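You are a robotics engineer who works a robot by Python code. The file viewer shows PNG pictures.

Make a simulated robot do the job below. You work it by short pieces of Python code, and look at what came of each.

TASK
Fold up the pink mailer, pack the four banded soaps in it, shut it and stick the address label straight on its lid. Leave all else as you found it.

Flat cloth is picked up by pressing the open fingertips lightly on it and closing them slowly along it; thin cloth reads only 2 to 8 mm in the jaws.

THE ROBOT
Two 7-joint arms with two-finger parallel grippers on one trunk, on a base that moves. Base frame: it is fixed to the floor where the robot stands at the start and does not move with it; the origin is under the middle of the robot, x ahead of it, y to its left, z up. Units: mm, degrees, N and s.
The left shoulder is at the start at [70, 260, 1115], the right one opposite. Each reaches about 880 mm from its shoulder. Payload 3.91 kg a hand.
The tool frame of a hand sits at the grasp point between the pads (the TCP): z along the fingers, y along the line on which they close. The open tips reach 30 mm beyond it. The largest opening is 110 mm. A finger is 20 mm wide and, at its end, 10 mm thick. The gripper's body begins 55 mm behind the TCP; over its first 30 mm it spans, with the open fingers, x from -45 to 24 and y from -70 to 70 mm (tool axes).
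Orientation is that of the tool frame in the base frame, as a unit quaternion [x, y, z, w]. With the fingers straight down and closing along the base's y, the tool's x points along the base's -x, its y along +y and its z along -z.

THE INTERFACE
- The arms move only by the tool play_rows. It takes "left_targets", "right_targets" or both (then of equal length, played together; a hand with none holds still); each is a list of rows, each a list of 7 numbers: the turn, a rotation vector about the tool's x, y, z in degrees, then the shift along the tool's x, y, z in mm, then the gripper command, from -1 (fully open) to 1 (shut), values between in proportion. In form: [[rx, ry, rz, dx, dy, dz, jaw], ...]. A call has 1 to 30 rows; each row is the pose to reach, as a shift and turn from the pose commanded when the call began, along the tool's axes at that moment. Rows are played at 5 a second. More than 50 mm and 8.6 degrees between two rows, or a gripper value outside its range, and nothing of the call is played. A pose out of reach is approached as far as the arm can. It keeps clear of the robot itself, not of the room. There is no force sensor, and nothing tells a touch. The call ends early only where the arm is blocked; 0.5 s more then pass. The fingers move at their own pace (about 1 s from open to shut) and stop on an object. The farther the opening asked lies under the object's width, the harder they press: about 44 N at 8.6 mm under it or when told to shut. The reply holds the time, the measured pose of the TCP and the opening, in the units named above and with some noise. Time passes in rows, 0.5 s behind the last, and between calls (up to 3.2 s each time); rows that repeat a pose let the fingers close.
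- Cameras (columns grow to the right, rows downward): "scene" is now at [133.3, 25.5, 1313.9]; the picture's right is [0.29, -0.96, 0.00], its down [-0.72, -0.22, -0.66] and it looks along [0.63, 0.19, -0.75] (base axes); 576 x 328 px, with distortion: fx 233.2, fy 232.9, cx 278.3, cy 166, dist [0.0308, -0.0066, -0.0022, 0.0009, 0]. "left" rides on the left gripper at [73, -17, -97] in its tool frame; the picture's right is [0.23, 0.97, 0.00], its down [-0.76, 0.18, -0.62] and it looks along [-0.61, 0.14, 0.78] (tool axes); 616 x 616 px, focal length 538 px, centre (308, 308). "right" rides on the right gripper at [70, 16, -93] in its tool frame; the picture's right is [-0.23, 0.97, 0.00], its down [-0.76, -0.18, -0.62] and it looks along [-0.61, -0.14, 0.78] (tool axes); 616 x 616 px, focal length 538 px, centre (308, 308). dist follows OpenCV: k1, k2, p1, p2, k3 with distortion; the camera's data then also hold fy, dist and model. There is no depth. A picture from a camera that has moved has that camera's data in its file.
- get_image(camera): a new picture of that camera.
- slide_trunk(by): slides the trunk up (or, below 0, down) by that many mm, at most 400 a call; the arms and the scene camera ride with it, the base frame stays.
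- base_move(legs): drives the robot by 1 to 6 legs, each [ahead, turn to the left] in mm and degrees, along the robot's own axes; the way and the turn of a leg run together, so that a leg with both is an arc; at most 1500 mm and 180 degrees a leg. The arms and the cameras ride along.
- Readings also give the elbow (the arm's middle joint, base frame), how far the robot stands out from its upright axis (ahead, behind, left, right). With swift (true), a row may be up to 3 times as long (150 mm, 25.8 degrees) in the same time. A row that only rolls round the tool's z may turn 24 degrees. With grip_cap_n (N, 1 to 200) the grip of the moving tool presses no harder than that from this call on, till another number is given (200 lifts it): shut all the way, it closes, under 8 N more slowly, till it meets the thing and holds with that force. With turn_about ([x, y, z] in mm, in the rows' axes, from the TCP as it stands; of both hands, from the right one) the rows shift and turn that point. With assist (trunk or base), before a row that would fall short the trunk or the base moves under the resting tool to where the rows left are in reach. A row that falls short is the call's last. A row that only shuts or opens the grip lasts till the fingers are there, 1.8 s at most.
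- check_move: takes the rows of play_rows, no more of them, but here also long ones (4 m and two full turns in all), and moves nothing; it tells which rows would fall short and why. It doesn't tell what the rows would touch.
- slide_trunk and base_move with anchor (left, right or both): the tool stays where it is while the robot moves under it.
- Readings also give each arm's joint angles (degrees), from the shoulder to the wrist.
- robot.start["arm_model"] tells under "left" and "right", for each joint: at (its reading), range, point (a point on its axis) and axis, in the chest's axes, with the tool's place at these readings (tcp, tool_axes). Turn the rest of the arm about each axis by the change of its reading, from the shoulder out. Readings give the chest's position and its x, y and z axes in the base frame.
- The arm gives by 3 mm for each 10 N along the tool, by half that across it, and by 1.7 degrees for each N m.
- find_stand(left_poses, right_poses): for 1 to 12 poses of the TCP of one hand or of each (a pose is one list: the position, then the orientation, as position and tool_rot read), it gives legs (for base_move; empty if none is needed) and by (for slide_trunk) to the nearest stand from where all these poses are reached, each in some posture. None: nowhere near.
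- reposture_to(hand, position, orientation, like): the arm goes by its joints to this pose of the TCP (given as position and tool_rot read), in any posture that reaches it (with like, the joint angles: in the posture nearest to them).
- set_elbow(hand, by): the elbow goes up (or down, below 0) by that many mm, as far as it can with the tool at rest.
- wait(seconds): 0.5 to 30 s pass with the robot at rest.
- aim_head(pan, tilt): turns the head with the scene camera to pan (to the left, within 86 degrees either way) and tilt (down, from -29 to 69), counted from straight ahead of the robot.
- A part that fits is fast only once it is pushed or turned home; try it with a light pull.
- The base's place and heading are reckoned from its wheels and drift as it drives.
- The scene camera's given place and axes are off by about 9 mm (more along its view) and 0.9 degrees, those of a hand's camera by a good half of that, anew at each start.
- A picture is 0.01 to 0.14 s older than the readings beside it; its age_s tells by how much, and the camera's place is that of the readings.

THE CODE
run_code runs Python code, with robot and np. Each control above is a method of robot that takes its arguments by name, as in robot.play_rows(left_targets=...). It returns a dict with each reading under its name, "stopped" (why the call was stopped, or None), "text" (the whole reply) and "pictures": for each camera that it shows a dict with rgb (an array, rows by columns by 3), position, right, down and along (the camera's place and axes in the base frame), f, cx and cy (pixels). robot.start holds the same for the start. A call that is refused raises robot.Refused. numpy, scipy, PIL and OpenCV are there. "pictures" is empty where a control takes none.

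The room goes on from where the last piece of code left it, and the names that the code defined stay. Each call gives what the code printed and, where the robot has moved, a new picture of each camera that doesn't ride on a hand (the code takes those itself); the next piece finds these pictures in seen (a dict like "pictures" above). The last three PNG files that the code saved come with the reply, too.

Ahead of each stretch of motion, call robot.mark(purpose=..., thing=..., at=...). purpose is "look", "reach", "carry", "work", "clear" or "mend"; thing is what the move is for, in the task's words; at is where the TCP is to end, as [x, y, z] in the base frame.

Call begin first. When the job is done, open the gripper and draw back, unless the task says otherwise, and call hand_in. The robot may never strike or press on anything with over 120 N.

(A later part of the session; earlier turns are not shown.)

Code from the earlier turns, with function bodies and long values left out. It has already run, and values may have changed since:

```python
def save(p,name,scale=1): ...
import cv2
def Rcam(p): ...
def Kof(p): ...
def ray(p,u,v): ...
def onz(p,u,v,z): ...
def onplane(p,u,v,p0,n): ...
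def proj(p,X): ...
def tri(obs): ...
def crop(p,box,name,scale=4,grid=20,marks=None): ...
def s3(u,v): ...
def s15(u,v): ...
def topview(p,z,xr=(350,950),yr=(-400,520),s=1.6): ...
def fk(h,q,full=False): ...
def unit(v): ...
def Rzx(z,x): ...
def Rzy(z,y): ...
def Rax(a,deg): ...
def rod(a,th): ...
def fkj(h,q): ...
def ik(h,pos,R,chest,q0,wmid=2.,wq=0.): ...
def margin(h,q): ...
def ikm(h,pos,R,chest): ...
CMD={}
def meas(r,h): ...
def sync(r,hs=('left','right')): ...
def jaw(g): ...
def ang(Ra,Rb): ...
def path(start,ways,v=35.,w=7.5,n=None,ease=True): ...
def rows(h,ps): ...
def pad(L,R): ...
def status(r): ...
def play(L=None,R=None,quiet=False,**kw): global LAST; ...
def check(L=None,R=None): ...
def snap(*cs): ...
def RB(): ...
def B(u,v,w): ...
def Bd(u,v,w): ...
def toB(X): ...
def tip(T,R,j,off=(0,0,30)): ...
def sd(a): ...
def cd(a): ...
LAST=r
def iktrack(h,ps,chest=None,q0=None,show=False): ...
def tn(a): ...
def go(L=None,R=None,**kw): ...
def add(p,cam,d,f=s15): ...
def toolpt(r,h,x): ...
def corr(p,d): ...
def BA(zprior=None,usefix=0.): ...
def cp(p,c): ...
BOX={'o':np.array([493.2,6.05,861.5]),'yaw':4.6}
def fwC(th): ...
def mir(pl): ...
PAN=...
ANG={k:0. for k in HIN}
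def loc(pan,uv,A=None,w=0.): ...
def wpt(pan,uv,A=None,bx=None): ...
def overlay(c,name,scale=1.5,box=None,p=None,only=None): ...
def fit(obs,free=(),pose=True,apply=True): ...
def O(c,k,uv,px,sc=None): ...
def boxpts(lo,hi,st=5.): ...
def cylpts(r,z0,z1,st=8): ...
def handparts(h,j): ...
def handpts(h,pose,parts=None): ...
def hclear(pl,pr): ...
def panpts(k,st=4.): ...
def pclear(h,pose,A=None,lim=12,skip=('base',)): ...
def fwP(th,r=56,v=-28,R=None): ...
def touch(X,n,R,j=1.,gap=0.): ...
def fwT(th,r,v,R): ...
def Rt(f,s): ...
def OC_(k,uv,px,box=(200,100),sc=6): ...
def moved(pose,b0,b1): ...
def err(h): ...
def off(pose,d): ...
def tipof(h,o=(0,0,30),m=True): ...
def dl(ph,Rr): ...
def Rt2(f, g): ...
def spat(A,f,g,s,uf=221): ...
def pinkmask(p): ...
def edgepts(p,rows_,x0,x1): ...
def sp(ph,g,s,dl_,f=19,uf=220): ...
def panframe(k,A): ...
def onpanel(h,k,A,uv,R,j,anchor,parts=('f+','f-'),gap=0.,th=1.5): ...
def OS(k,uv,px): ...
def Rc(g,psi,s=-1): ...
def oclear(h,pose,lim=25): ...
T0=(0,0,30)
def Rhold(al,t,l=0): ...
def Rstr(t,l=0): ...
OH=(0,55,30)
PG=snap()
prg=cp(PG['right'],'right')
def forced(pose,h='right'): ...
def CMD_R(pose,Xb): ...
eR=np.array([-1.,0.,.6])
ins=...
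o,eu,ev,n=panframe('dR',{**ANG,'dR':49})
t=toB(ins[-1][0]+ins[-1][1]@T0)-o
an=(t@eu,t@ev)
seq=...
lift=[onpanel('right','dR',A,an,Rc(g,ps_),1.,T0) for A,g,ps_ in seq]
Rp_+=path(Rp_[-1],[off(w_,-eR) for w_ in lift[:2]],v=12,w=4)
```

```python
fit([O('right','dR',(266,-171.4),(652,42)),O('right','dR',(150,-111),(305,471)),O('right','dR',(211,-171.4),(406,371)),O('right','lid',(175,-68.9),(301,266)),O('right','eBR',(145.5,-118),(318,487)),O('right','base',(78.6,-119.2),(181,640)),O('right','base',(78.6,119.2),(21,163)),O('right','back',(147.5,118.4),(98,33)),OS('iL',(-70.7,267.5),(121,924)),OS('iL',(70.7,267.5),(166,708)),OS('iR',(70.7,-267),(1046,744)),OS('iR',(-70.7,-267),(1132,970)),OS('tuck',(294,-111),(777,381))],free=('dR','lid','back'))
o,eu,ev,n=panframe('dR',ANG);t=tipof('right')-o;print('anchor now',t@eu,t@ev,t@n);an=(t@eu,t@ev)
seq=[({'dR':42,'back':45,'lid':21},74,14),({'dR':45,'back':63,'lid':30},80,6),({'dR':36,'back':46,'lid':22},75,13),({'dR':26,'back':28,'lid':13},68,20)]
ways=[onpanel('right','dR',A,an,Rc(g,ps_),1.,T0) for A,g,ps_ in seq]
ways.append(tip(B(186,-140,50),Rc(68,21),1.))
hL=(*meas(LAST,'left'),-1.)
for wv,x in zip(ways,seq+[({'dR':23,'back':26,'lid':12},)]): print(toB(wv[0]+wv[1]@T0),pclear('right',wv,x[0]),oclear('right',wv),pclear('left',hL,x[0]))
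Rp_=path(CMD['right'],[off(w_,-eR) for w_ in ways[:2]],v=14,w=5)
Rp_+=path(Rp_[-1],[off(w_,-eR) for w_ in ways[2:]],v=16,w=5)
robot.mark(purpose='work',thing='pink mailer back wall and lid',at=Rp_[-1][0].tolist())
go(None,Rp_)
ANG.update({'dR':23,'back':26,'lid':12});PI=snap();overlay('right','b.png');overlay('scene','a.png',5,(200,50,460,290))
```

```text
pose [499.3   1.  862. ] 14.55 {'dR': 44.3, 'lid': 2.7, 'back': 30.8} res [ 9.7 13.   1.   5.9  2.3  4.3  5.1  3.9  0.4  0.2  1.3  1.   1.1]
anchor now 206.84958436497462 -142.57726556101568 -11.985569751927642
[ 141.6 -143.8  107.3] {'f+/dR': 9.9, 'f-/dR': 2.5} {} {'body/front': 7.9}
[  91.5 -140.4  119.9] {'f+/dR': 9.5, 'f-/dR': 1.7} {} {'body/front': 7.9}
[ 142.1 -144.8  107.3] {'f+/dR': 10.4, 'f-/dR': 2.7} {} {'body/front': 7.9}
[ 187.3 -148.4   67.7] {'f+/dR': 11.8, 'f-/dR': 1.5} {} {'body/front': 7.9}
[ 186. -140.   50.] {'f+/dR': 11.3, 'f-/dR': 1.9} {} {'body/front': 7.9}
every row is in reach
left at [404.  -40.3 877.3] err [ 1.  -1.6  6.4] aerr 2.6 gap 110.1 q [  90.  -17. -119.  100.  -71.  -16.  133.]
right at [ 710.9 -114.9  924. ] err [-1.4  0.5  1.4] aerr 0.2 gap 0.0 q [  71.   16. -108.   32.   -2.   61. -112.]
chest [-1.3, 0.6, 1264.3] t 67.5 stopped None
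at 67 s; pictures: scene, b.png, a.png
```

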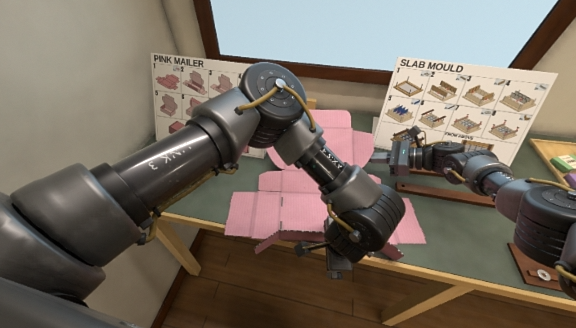

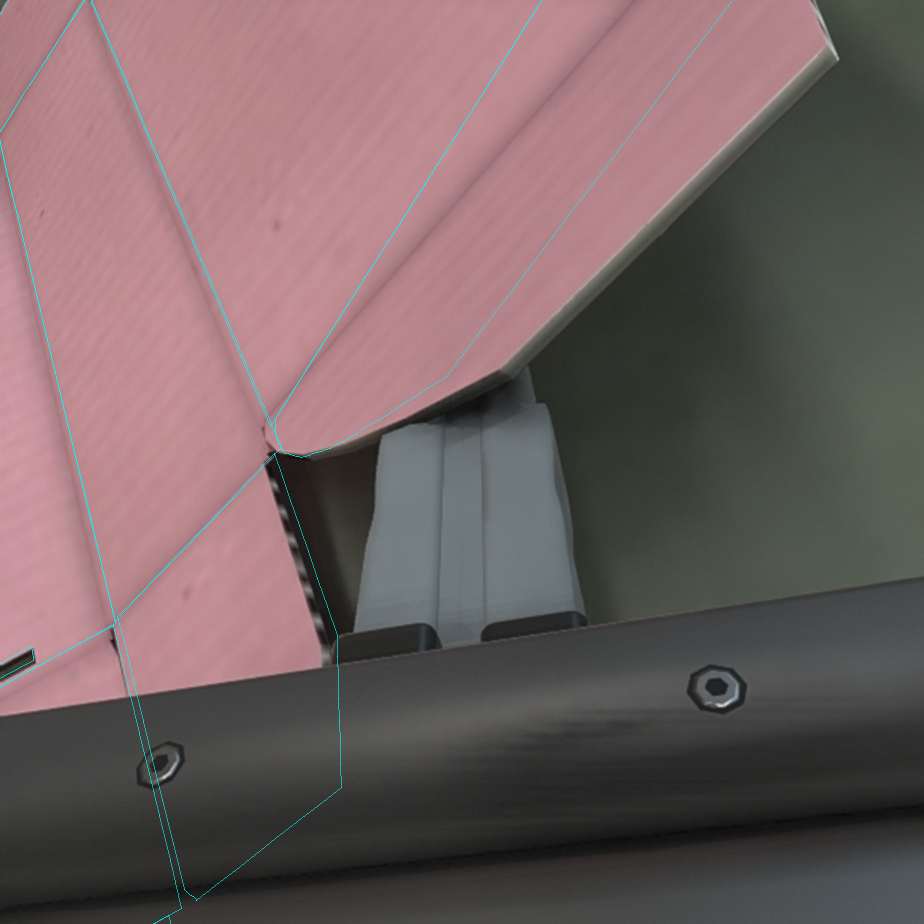

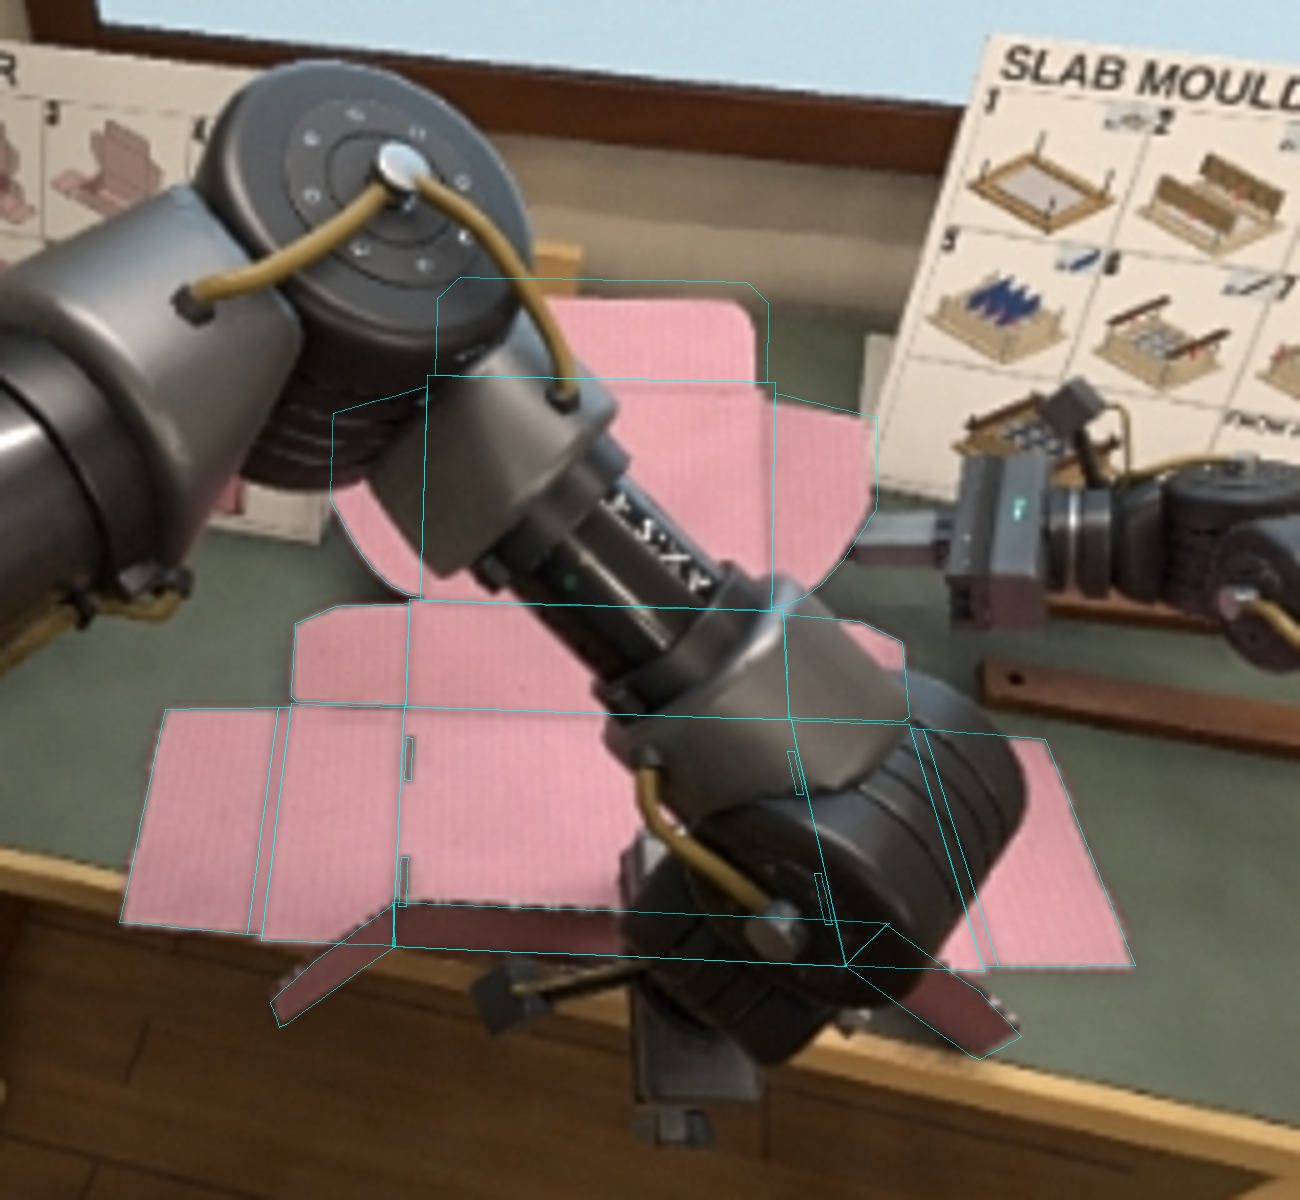

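```python
fit([O('right','dR',(266,-171.4),(827,41)),O('right','dR',(150,-111),(263,428)),O('right','dR',(211,-171.4),(500,371)),O('right','lid',(175,-68.9),(276,225)),O('right','eBR',(145.5,-118),(266,462)),O('right','base',(78.6,-119.2),(113,634)),O('right','back',(93.5,45.3),(42,213)),OS('iL',(-70.7,267.5),(121,924)),OS('iL',(70.7,267.5),(166,708)),OS('iR',(70.7,-267),(1046,742)),OS('iR',(-70.7,-267),(1132,968)),OS('tuck',(294,-111),(762,394))],free=('dR','lid','back'))
print(pclear('right',(*meas(LAST,'right'),1.)),tipof('right'))
hL=(*meas(LAST,'left'),-1.)
def bw(k,A,uv,g,ps_,gap=0.): return onpanel('right',k,A,uv,Rc(g,ps_),1.,T0,gap=gap)
plan=[('lid',{'back':23,'lid':2},(180,-112),62,21,3),('lid',{'back':23,'lid':2},(178,-97),62,20,2),('lid',{'back':36,'lid':3},(176,-97),70,14,0),('lid',{'back':55,'lid':4},(173,-97),76,4,0),('lid',{'back':75,'lid':5},(168,-97),76,-6,0),
('lid',{'back':88,'lid':5},(158,-97),74,-11,0),('back',{'back':98,'lid':3},(140,-97),72,-12,0),('back',{'back':115,'lid':-2},(134,-97),70,-10,0),('back',{'back':135,'lid':-15},(133,-97),66,-6,0),('back',{'back':152,'lid':-32},(133,-97),60,-2,0),('back',{'back':165,'lid':-45},(133,-97),56,0,0)]
ways=[bw(*x) for x in plan]
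ikr=iktrack('right',ways)
for wv,x,q in zip(ways,plan,ikr): print(x[1],toB(wv[0]+wv[1]@T0),q[0].round(0),q[1],pclear('right',wv,x[1],lim=9),oclear('right',wv,15),hclear(hL,wv)[0],pclear('left',hL,x[1],lim=6))
```

```text
pose [499.7  -2.2 862. ] 14.71 {'dR': 25.4, 'lid': -1.3, 'back': 29.0} res [0.7 4.1 2.1 4.3 1.8 3.1 0.9 1.1 1.1 0.8 1.5 1.3]
{'f+/dR': 6.3, 'f-/dR': 0.8} [ 185.7 -136.6   50.8]
{'back': 23, 'lid': 2} [ 179.9 -112.    22.6] [  72.   15. -109.   37.   -9.   53. -117.] 0.0 {'f+/lid': 8.6, 'f+/dR': 2.6, 'f-/lid': 3.4, 'f-/dR': 1.0, 'body/eBR': 4.5} {} 167.0 {}
{'back': 23, 'lid': 2} [182.6 -97.   12.1] [  71.   12. -110.   32.   -8.   55. -117.] 0.0 {'f+/dR': 3.4, 'f-/lid': 1.7, 'f-/dR': 0.5, 'body/eBR': 1.2, 'body/dR': 3.0} {} 163.7 {}
{'back': 36, 'lid': 3} [170.7 -97.   40.9] [  69.   10. -109.   24.   -0.   69. -114.] 0.1 {'f+/lid': 7.3, 'f+/dR': 7.3, 'f-/lid': 1.1, 'f-/dR': 0.9, 'body/eBR': 1.6, 'body/dR': 7.7} {} 163.6 {}
{'back': 55, 'lid': 4} [146.8 -97.   69. ] [  68.    6. -107.   12.    0.   88. -116.] 4.0 {'f-/lid': 1.5, 'f-/dR': 1.0, 'body/eBR': 3.4} {} 166.5 {}
{'back': 75, 'lid': 5} [113.  -97.   84.4] [  70.    6. -111.   13.    1.   96. -117.] 1.9 {'f-/lid': 1.7, 'f-/dR': 2.5} {} 157.1 {}
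{'back': 88, 'lid': 5} [ 91.8 -97.   79.9] [  71.    9. -116.   21.    4.   95. -116.] 0.3 {'f-/back': 1.9, 'f-/lid': 1.7, 'f-/dR': 3.5} {} 136.5 {}
{'back': 98, 'lid': 3} [ 81.8 -97.   62.5] [  71.   10. -119.   25.    7.   92. -116.] 0.1 {'f-/back': 2.0, 'f-/lid': 2.9, 'f-/eBR': 2.7, 'f-/dR': 5.9, 'body/eBR': 3.7} {} 127.7 {}
{'back': 115, 'lid': -2} [ 67.7 -97.   56.1] [  75.   17. -122.   41.    9.   80. -115.] 0.0 {'f-/back': 1.9, 'f-/lid': 8.1, 'f-/eBR': 4.6, 'body/eBR': 4.2} {} 115.3 {}
{'back': 135, 'lid': -15} [ 50.5 -97.   48.9] [  79.   23. -121.   58.   -6.   66. -126.] 0.0 {'f+/back': 8.6, 'f-/back': 2.0, 'f-/eBR': 7.2, 'body/eBR': 7.1} {} 101.1 {}
{'back': 152, 'lid': -32} [ 37.  -97.   37.7] [  80.   28. -115.   68.  -20.   53. -133.] 0.0 {'f+/back': 6.5, 'f-/back': 1.8, 'f-/eBR': 8.7} {} 93.3 {}
{'back': 165, 'lid': -45} [ 29.2 -97.   25.8] [  78.   30. -111.   72.  -27.   45. -136.] 0.0 {'f+/back': 4.1, 'f-/back': 2.2, 'f-/lid': 7.2, 'f-/dR': 8.8, 'body/dR': 7.4} {} 87.0 {'body/tuck': 3.6}
at 67 s; pictures: none, as the robot has not moved
```

```python
plan=[('lid',{'back':28,'lid':-1},(181,-126),66,21,3),('lid',{'back':28,'lid':-1},(180,-105),66,20,1),('lid',{'back':40,'lid':0},(177,-104),72,16,0),('lid',{'back':57,'lid':2},(173,-104),77,11,0),('lid',{'back':75,'lid':3},(168,-103),77,2,0),
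('lid',{'back':88,'lid':4},(160,-103),75,-6,0),('back',{'back':99,'lid':3},(141,-102),72,-9,0),('back',{'back':115,'lid':0},(134,-101),70,-8,0)]
plan[0]=('dR',{'back':28,'lid':-1,'dR':25},(181,-124),66,21,2)
ways=[bw(*x) for x in plan]
ikr=iktrack('right',ways);ok=True
for wv,x,q in zip(ways,plan,ikr): print(x[1],toB(wv[0]+wv[1]@T0),q[1],pclear('right',wv,x[1],lim=9),oclear('right',wv,15))
Rp_=path(CMD['right'],[off(w_,-eR) for w_ in ways],v=10,w=4);print(len(Rp_))
robot.mark(purpose='work',thing='pink mailer back wall',at=Rp_[-1][0].tolist())
if go(None,Rp_):
    ANG.update(plan[-1][1]);PJ=snap();overlay('right','b.png');overlay('scene','a.png',5,(200,50,460,290));overlay('left','c.png')
```

```text
{'back': 28, 'lid': -1, 'dR': 25} [ 175.2 -131.4   35.9] 0.0 {'f+/dR': 8.9, 'f-/dR': 1.5} {}
{'back': 28, 'lid': -1} [ 178.3 -105.    27.6] 0.0 {'f+/lid': 7.5, 'f+/dR': 3.8, 'f-/lid': 2.2, 'f-/dR': 0.3, 'body/eBR': 1.5} {}
{'back': 40, 'lid': 0} [ 166.5 -104.    48.3] 0.0 {'f+/lid': 7.7, 'f+/dR': 7.6, 'f-/lid': 1.4, 'f-/dR': 1.2, 'body/eBR': 1.9} {}
{'back': 57, 'lid': 2} [ 144.1 -104.    70.7] 0.0 {'f-/lid': 1.3, 'f-/dR': 1.1, 'body/eBR': 4.1} {}
{'back': 75, 'lid': 3} [ 114.4 -103.    83.7] 0.0 {'f-/lid': 1.8, 'f-/dR': 1.7} {}
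{'back': 88, 'lid': 4} [  92.1 -103.    81.8] 0.0 {'f-/back': 3.1, 'f-/lid': 1.7, 'f-/eBR': 8.4, 'f-/dR': 2.1} {}
{'back': 99, 'lid': 3} [  81.  -102.    63.6] 0.0 {'f-/back': 2.0, 'f-/lid': 3.2, 'f-/eBR': 1.8, 'f-/dR': 5.0, 'body/eBR': 7.4} {}
{'back': 115, 'lid': 0} [  67.9 -101.    56.1] 0.0 {'f-/back': 2.0, 'f-/lid': 8.2, 'f-/eBR': 4.1, 'body/eBR': 6.4} {}
21
every row is in reach
left at [403.7 -38.7 876.7] err [0.7 0.  5.8] aerr 2.8 gap 110.1 q [  90.  -17. -119.  100.  -71.  -16.  133.]
right at [ 603.4 -108.9  930.7] err [ 0.5 -0.2  2.9] aerr 0.3 gap 0.0 q [  76.   19. -121.   44.    4.   78. -118.]
chest [-1.1, 0.7, 1264.3] t 72.1 stopped None
at 72 s; pictures: scene, b.png, a.png, c.png
```

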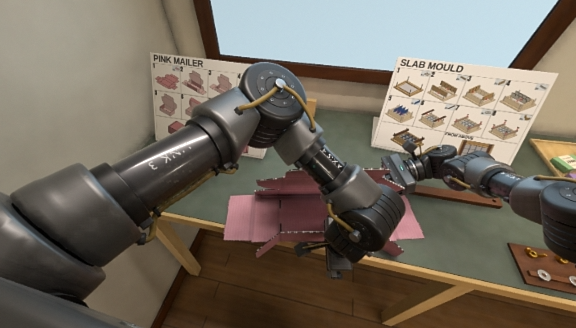

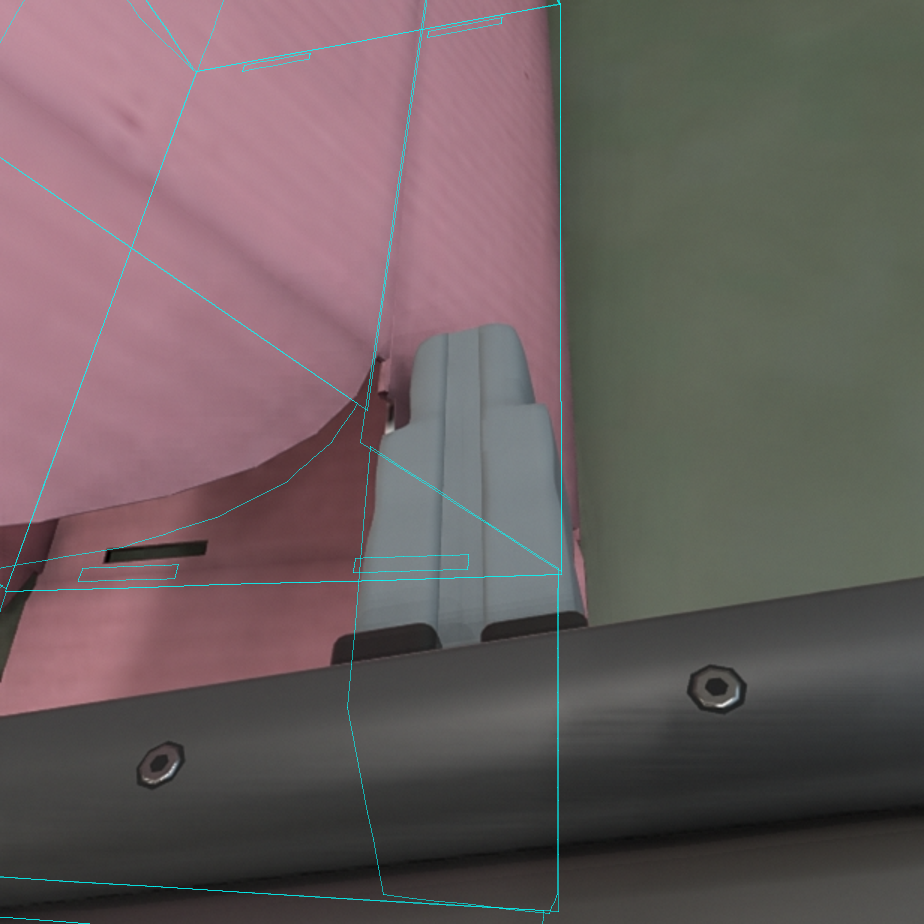

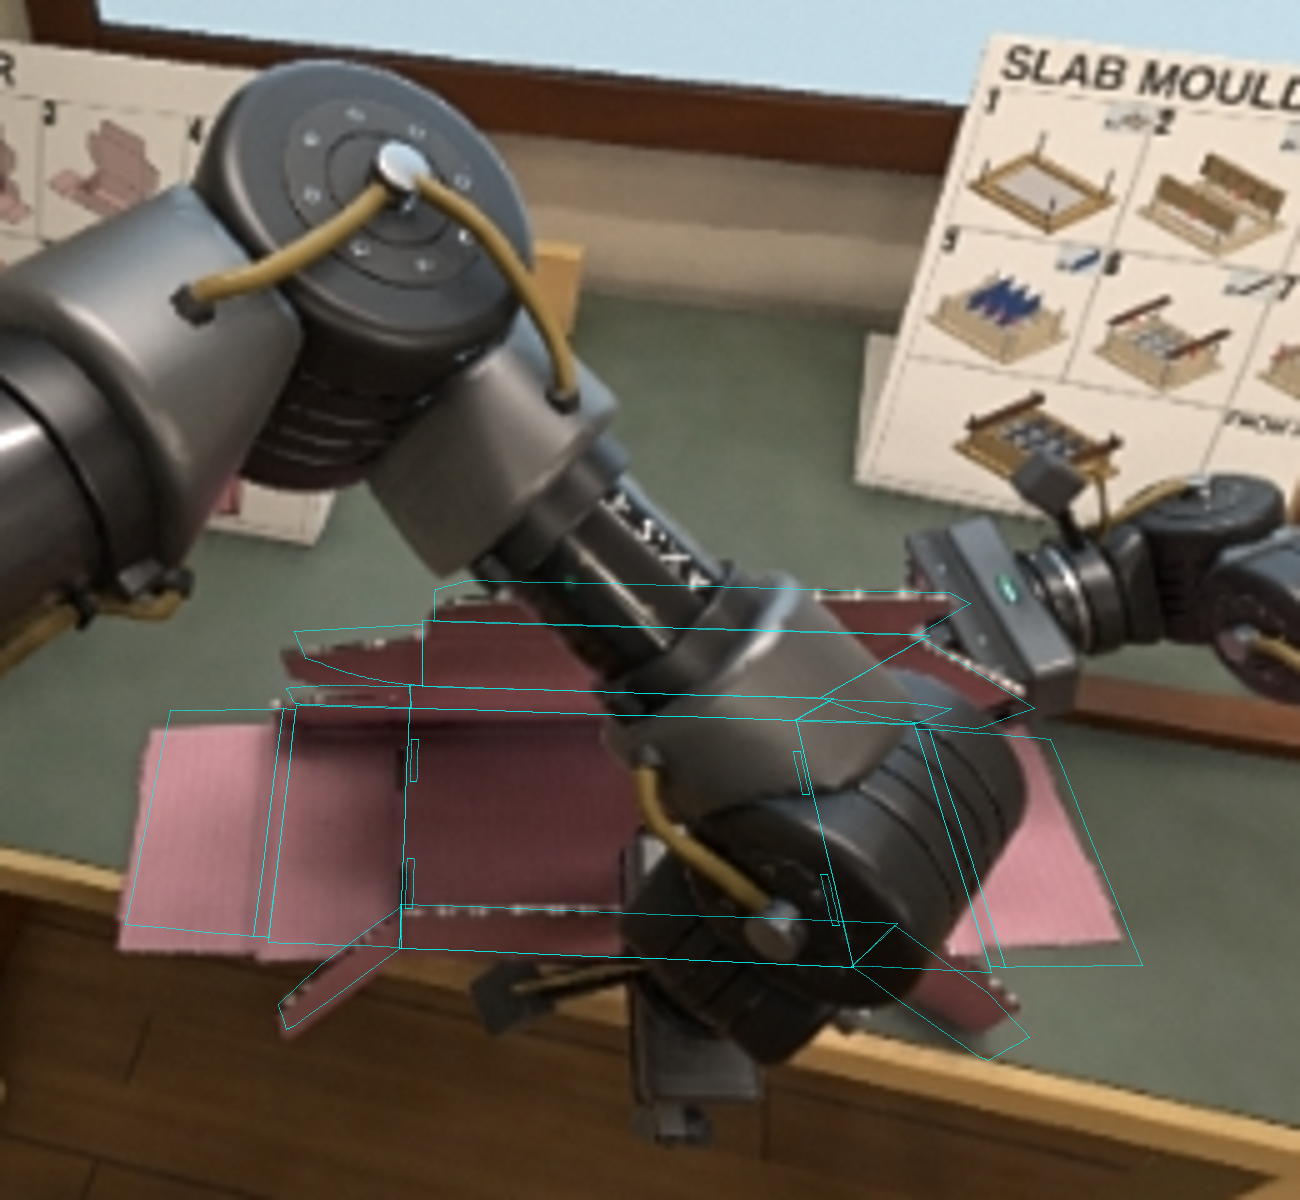

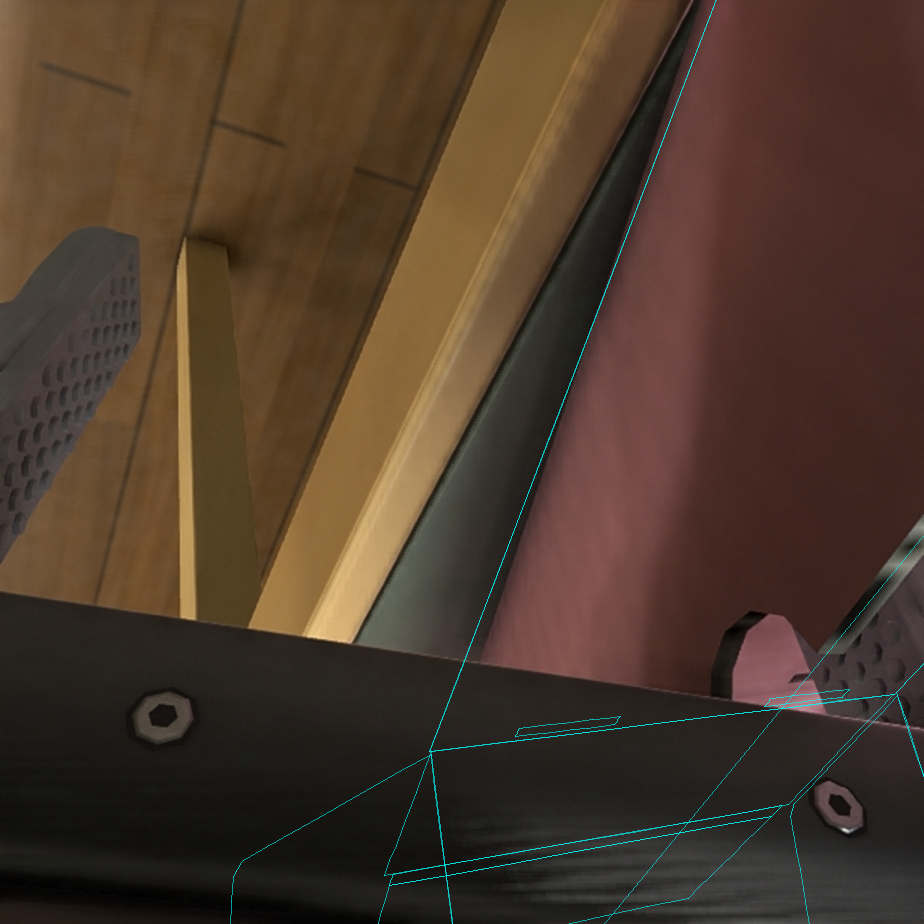

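```python
fit([O('right','dR',(150,-111),(378,357)),O('right','back',(147.5,-118.4),(385,392)),O('right','base',(78.6,-119.2),(577,535)),O('right','base',(-25.5,-115),(207,548)),O('right','base',(-55.5,-115),(106,556)),OS('iL',(-70.7,267.5),(118,949)),OS('iL',(70.7,267.5),(152,730)),OS('iR',(-70.7,-267),(1123,940)),OS('dL',(267.5,171.4),(282,651)),OS('eFL',(-83,190.5),(287,1040))],free=('lid','back'))
print(pclear('right',(*meas(LAST,'right'),1.)),tipof('right'),tipof('left',OH))
overlay('right','b.png');overlay('scene','a.png',5,(200,50,460,290))
```

```text
pose [496.4   5.3 862. ] 17.55 {'lid': -1.1, 'back': 116.3} res [1.3 2.7 5.1 6.8 4.1 0.9 0.7 0.7 1.4 2. ]
{'f+/back': 10.0, 'f+/eBR': 9.9, 'f-/back': 1.5, 'f-/lid': 7.0, 'f-/eBR': 1.2, 'f-/dR': 7.9} [  64.9 -113.1   58.4] [-40.7 -16.9   0.6]
at 72 s; pictures: b.png, a.png
```

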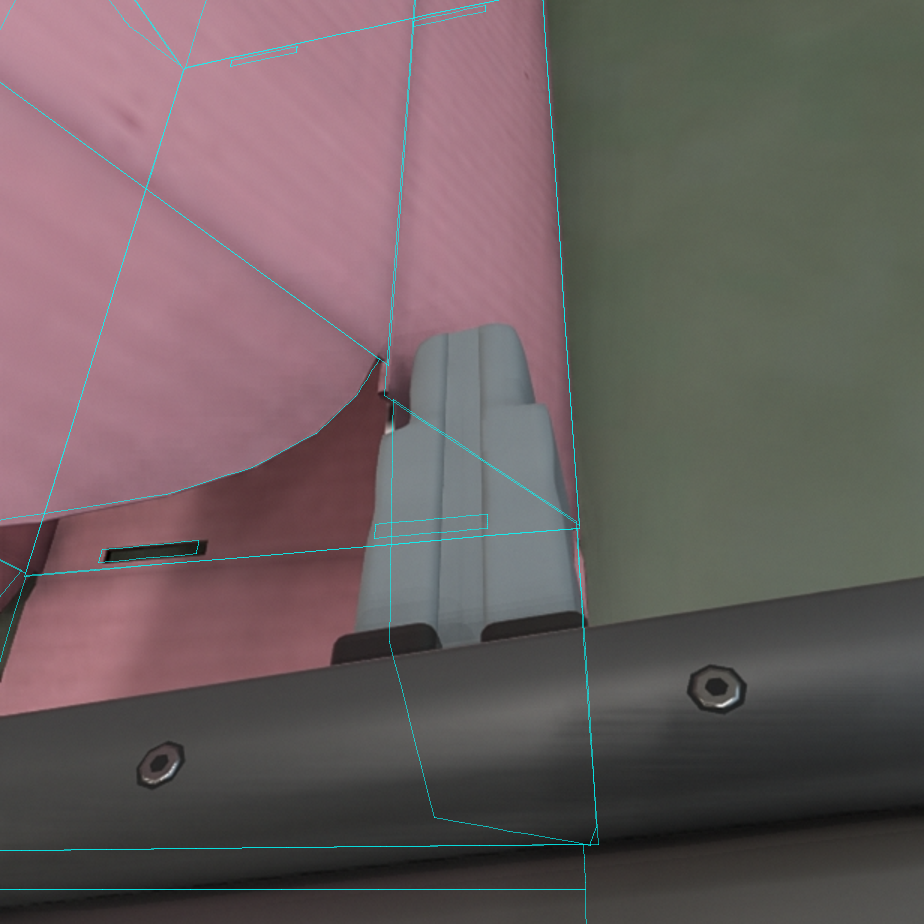

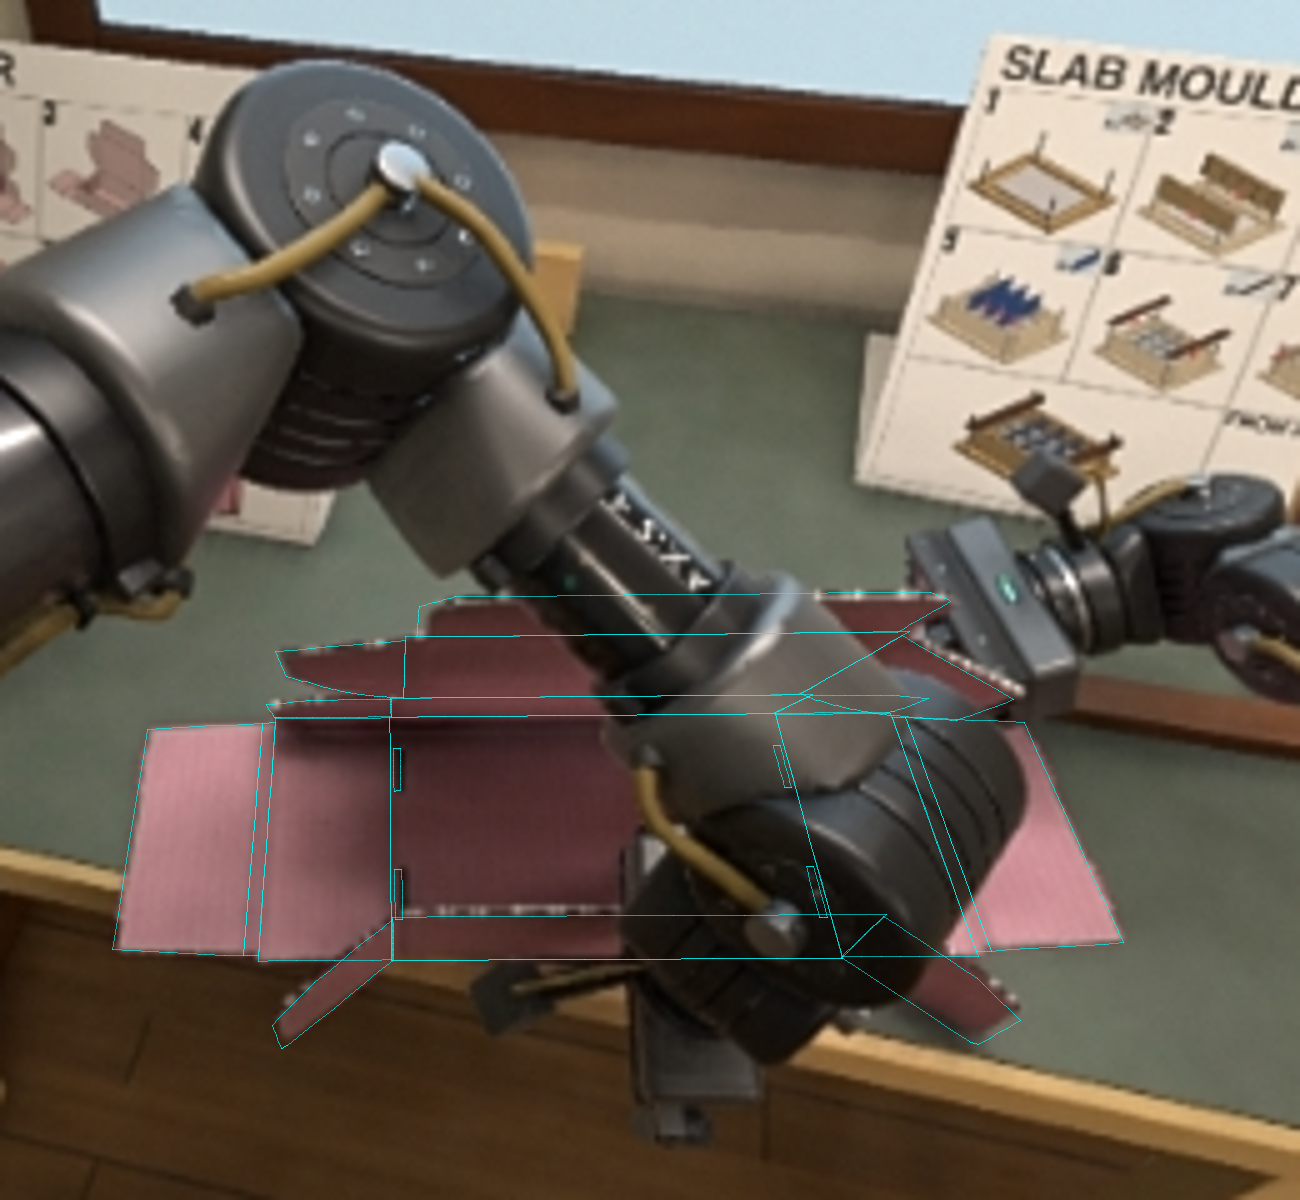

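```python
hL=(*meas(LAST,'left'),-1.)
plan=[('back',{'back':126,'lid':-6},(135,-106),68,-6,0),('back',{'back':139,'lid':-17},(134,-101),64,-4,0),('back',{'back':154,'lid':-33},(134,-100),58,-2,0),('back',{'back':171,'lid':-48},(134,-100),53,0,0)]
ways=[bw(*x) for x in plan]
ikr=iktrack('right',ways)
for wv,x,q in zip(ways,plan,ikr): print(x[1],toB(wv[0]+wv[1]@T0),q[1],pclear('right',wv,x[1],lim=9),oclear('right',wv,15),hclear(hL,wv)[0],pclear('left',hL,x[1],lim=6))
Rp_=path(CMD['right'],[off(w_,-eR) for w_ in ways],v=8,w=4);print(len(Rp_))
robot.mark(purpose='work',thing='pink mailer back wall',at=Rp_[-1][0].tolist())
if go(None,Rp_):
    ANG.update(back=163,lid=-42);PK=snap();overlay('right','b.png');overlay('scene','a.png',5,(200,50,460,290));overlay('left','c.png')
```

```text
{'back': 126, 'lid': -6} [  57.3 -106.    54.3] 0.0 {'f-/back': 2.1, 'f-/eBR': 3.8} {} 109.3 {}
{'back': 139, 'lid': -17} [  46.4 -101.    47.4] 0.0 {'f+/back': 8.2, 'f-/back': 1.7, 'f-/eBR': 6.0} {} 99.2 {}
{'back': 154, 'lid': -33} [  34.7 -100.    36.3] 0.0 {'f+/back': 6.0, 'f-/back': 1.8, 'f-/lid': 8.2, 'f-/eBR': 7.5} {} 90.7 {}
{'back': 171, 'lid': -48} [  25.6 -100.    19.5] 0.0 {'f+/back': 3.5, 'f-/back': 1.5, 'f-/lid': 5.2, 'f-/eBR': 8.4, 'f-/dR': 6.7} {} 82.9 {'body/lid': 0.7, 'body/tuck': 1.3, 'wrist/tuck': 1.4}
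9
every row is in reach
left at [402.7 -39.1 877.7] err [-0.3 -0.4  6.8] aerr 2.6 gap 110.1 q [  90.  -17. -120.  100.  -71.  -17.  132.]
right at [ 564.6 -104.7  914.5] err [ 5.4  0.4 15.6] aerr 1.9 gap 0.0 q [  86.   25. -129.   73.   -6.   47. -124.]
chest [-1.7, 1.2, 1266.8] t 74.4 stopped None
at 75 s; pictures: scene, b.png, a.png, c.png
```

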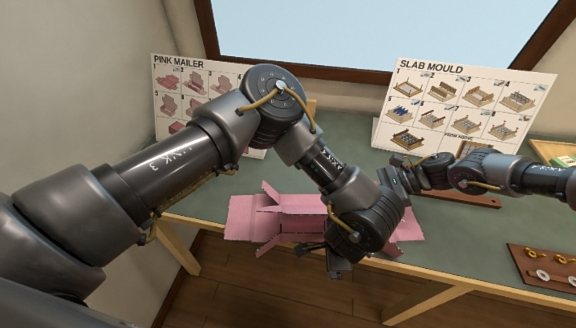

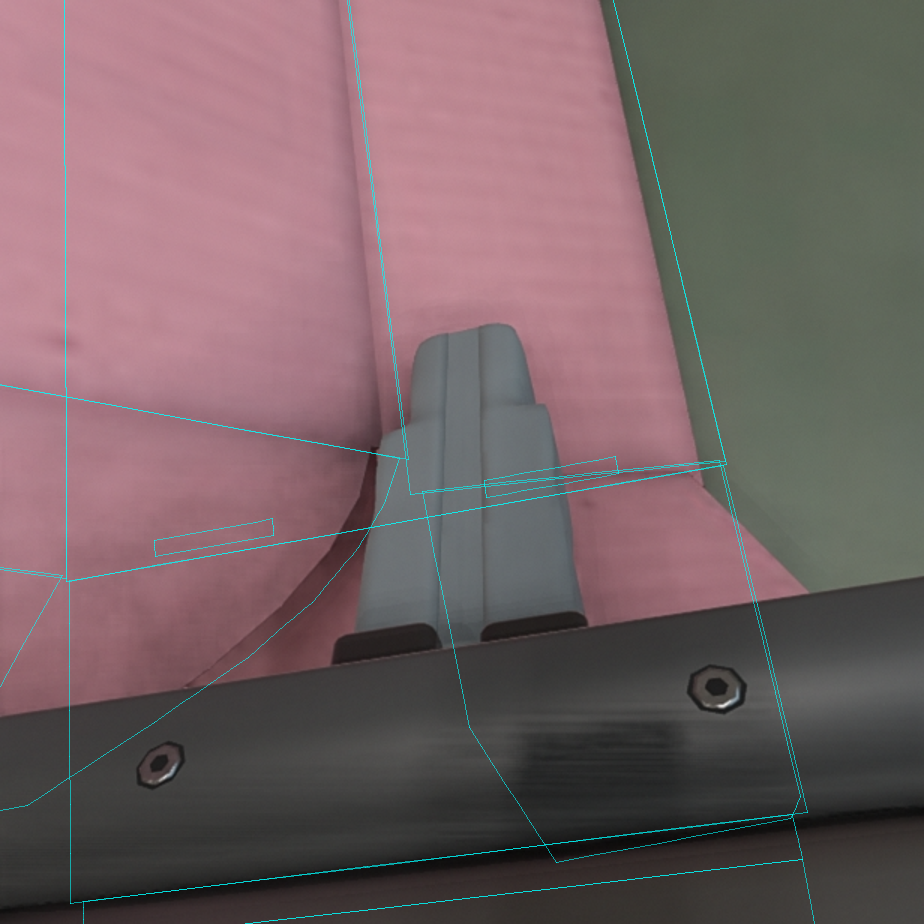

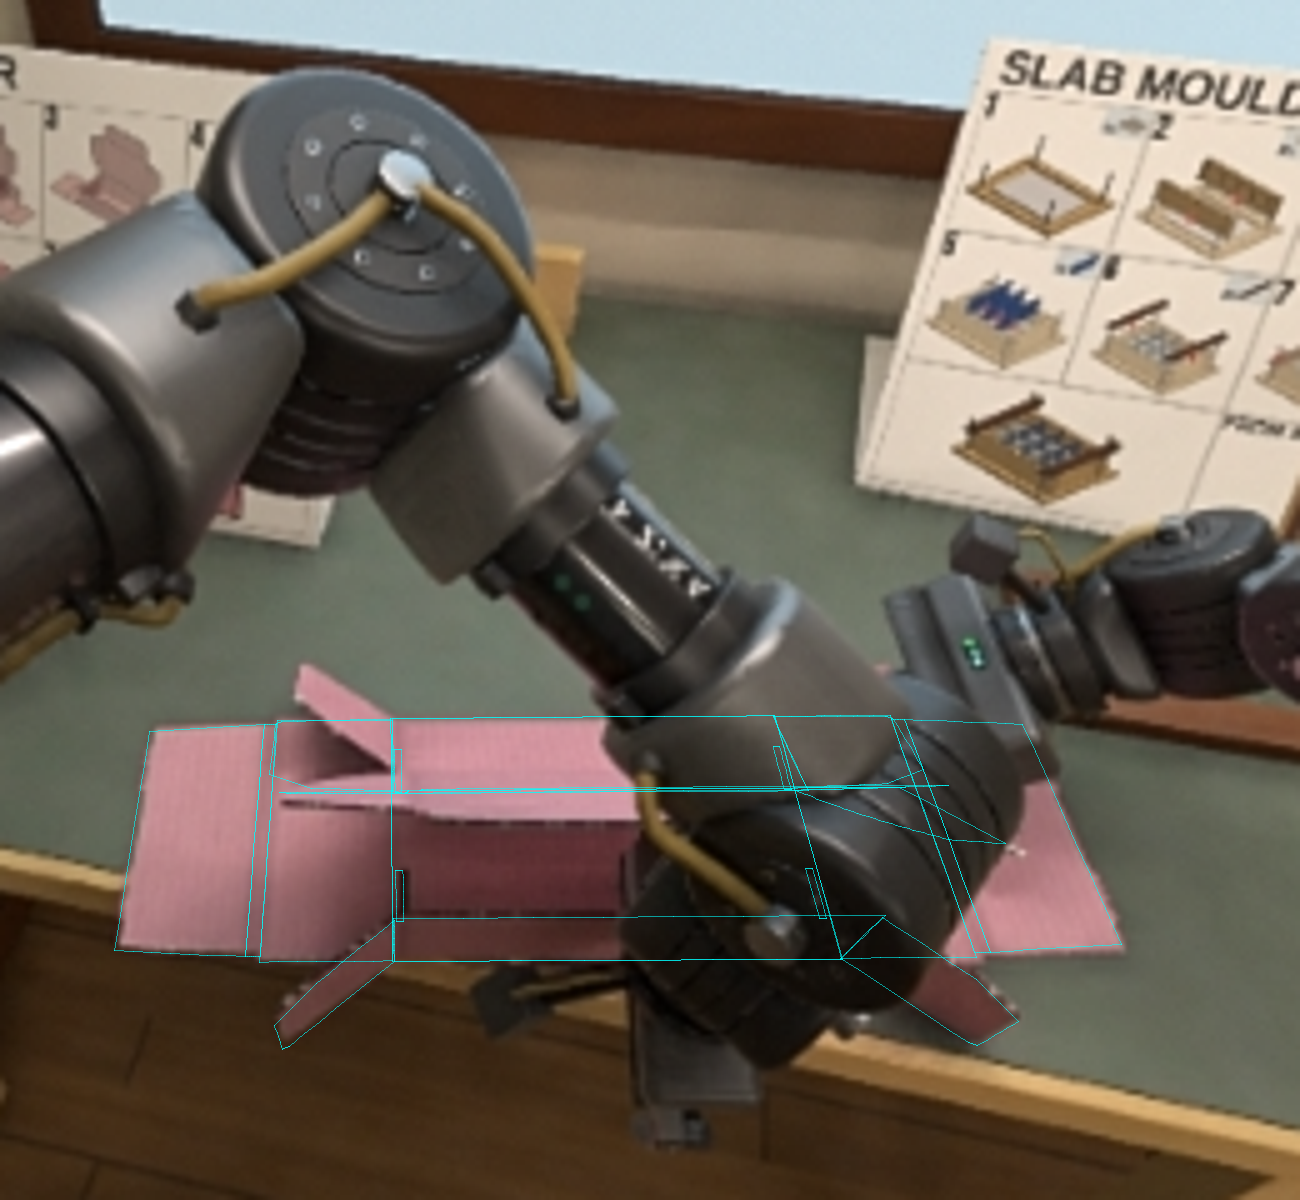

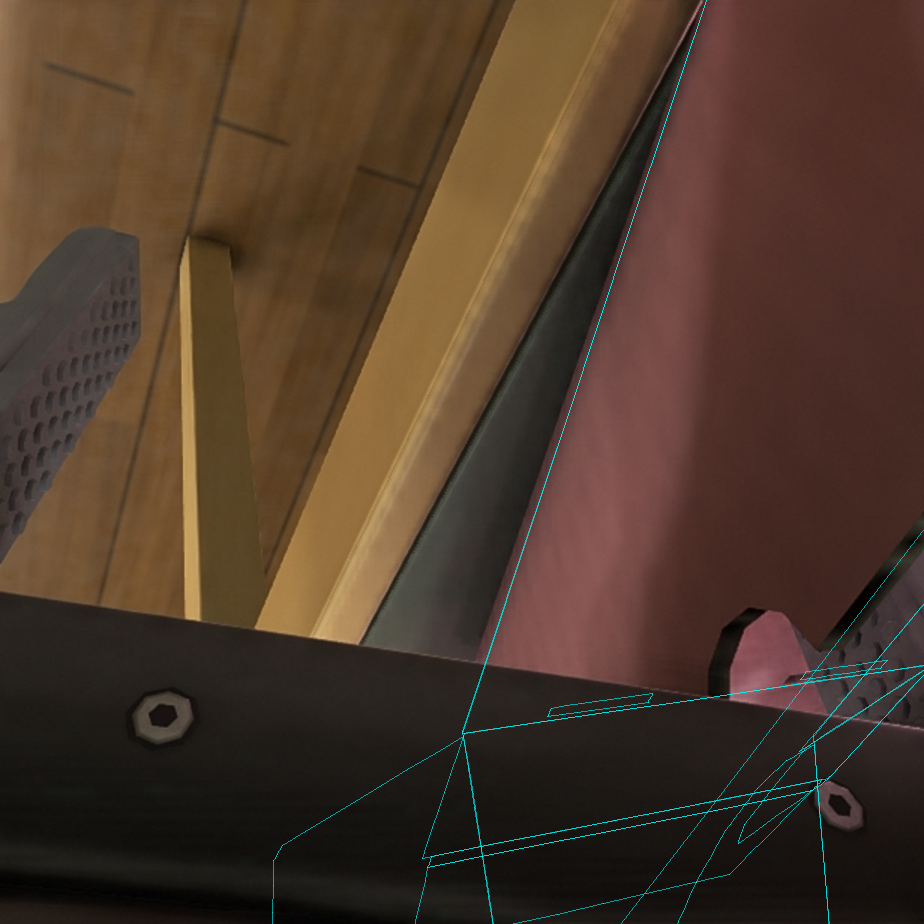

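```python
ANG.update(back=156,lid=-34,eBL=-45,eBR=-35)
fit([O('right','dR',(150,-111),(374,450)),O('right','base',(78.6,-119.2),(701,483)),O('right','base',(78.6,30),(600,2)),OS('iL',(-70.7,267.5),(116,947)),OS('iL',(70.7,267.5),(152,727)),OS('iR',(-70.7,-267),(1125,949)),OS('dL',(267.5,171.4),(280,801)),OS('eBL',(83,190.5),(303,663)),OS('eBL',(130,190.5),(294,700))][:2]+[OS('iL',(-70.7,267.5),(116,947)),OS('iL',(70.7,267.5),(152,727)),OS('iR',(-70.7,-267),(1125,949)),OS('dL',(267.5,171.4),(280,801)),OS('eBL',(83,190.5),(303,663)),OS('eBL',(130,190.5),(294,700))],free=('lid','back','eBL'))
print(tipof('right'),pclear('right',(*meas(LAST,'right'),1.)))
plan=[('back',{'back':161,'lid':-38},(133,-100),49,-2,0),('back',{'back':162,'lid':-40},(133,-99),42,-5,0),('back',{'back':165,'lid':-42},(133,-98),35,-9,0),('back',{'back':168,'lid':-44},(133,-97),29,-13,0),('back',{'back':171,'lid':-45},(133,-96),24,-18,0)]
ways=[bw(*x) for x in plan];ikr=iktrack('right',ways)
for wv,x,q in zip(ways,plan,ikr): print(x[1],toB(wv[0]+wv[1]@T0),q[1],pclear('right',wv,{**x[1],'back':min(x[1]['back'],164),'eBR':-65},lim=9),hclear(hL,wv))
print([round(ang(a[1],b[1]),1) for a,b in zip([CMD['right']]+ways,ways)])
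```

```text
pose [493.1   3.2 862. ] 16.25 {'lid': -25.1, 'back': 152.9, 'eBL': -34.8} res [1.9 1.6 0.2 0.7 2.5 0.5 0.8 0.8]
[ 38.4 -99.3  34.9] {'f+/back': 5.9, 'f+/eBR': 10.0, 'f-/back': 1.5, 'f-/lid': 11.3, 'f-/eBR': 5.3, 'body/eBR': 7.1}
{'back': 161, 'lid': -38} [  31.  -100.    28.9] 0.0 {'f+/back': 4.8, 'f+/eBR': 0.8, 'f-/back': 2.0, 'f-/lid': 7.8, 'f-/eBR': 0.8} (83.9, 'f+', 'f-')
{'back': 162, 'lid': -40} [ 30.2 -99.   27. ] 0.0 {'f+/back': 4.6, 'f+/eBR': 0.6, 'f-/back': 2.1, 'f-/lid': 7.7, 'f-/eBR': 0.6} (81.9, 'f+', 'f-')
{'back': 165, 'lid': -42} [ 28.5 -98.   23. ] 0.0 {'f+/back': 3.2, 'f+/eBR': 2.2, 'f-/back': 1.8, 'f-/lid': 7.0, 'f-/eBR': 2.2} (78.4, 'body', 'body')
{'back': 168, 'lid': -44} [ 27. -97.  19.] 0.0 {'f+/back': 1.0, 'f+/eBR': 7.6, 'f-/back': 0.6, 'f-/lid': 4.6, 'f-/eBR': 5.9, 'f-/dR': 8.7, 'body/eBR': 8.0} (72.9, 'body', 'body')
{'back': 171, 'lid': -45} [ 25.9 -96.   15. ] 0.0 {'f+/back': 0.6, 'f-/back': 0.5, 'f-/lid': 1.4, 'f-/eBR': 6.1, 'f-/dR': 8.7, 'body/eBR': 5.3, 'body/dR': 6.2} (69.4, 'body', 'body')
[np.float64(4.1), np.float64(7.6), np.float64(8.1), np.float64(7.2), np.float64(7.1)]
at 75 s; pictures: none, as the robot has not moved
```

```python
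plan=[('back',{'back':159,'lid':-36},(133,-100),50,-2,0),('back',{'back':160,'lid':-38},(133,-99),42,-5,0),('back',{'back':163,'lid':-40},(133,-98),35,-9,0),('back',{'back':167,'lid':-43},(133,-97),29,-13,0),('back',{'back':170,'lid':-45},(133,-96),25,-17,0)]
ways=[off(bw(*x),-eR) for x in plan]
Rp_=[ways[0]]+path(ways[0],ways[1:],n=7,ease=False)
robot.mark(purpose='work',thing='pink mailer back wall',at=Rp_[-1][0].tolist())
if go(None,Rp_):
    ANG.update(back=163,lid=-40,eBL=-65,eBR=-65);PL=snap();overlay('right','b.png');overlay('scene','a.png',5,(200,50,460,290))
    print(tipof('right'))
```

```text
every row is in reach
left at [401.2 -38.7 877.4] err [-1.8  0.   6.5] aerr 2.4 gap 110.1 q [  91.  -17. -119.  101.  -71.  -16.  133.]
right at [554.2 -92.2 914.6] err [1.1 0.  9.8] aerr 0.8 gap 0.0 q [  97.   13. -130.   78.  -37.   34. -140.]
chest [-2.4, 1.4, 1261.1] t 77.2 stopped None
[ 28.6 -96.6  25.4]
at 78 s; pictures: scene, b.png, a.png
```

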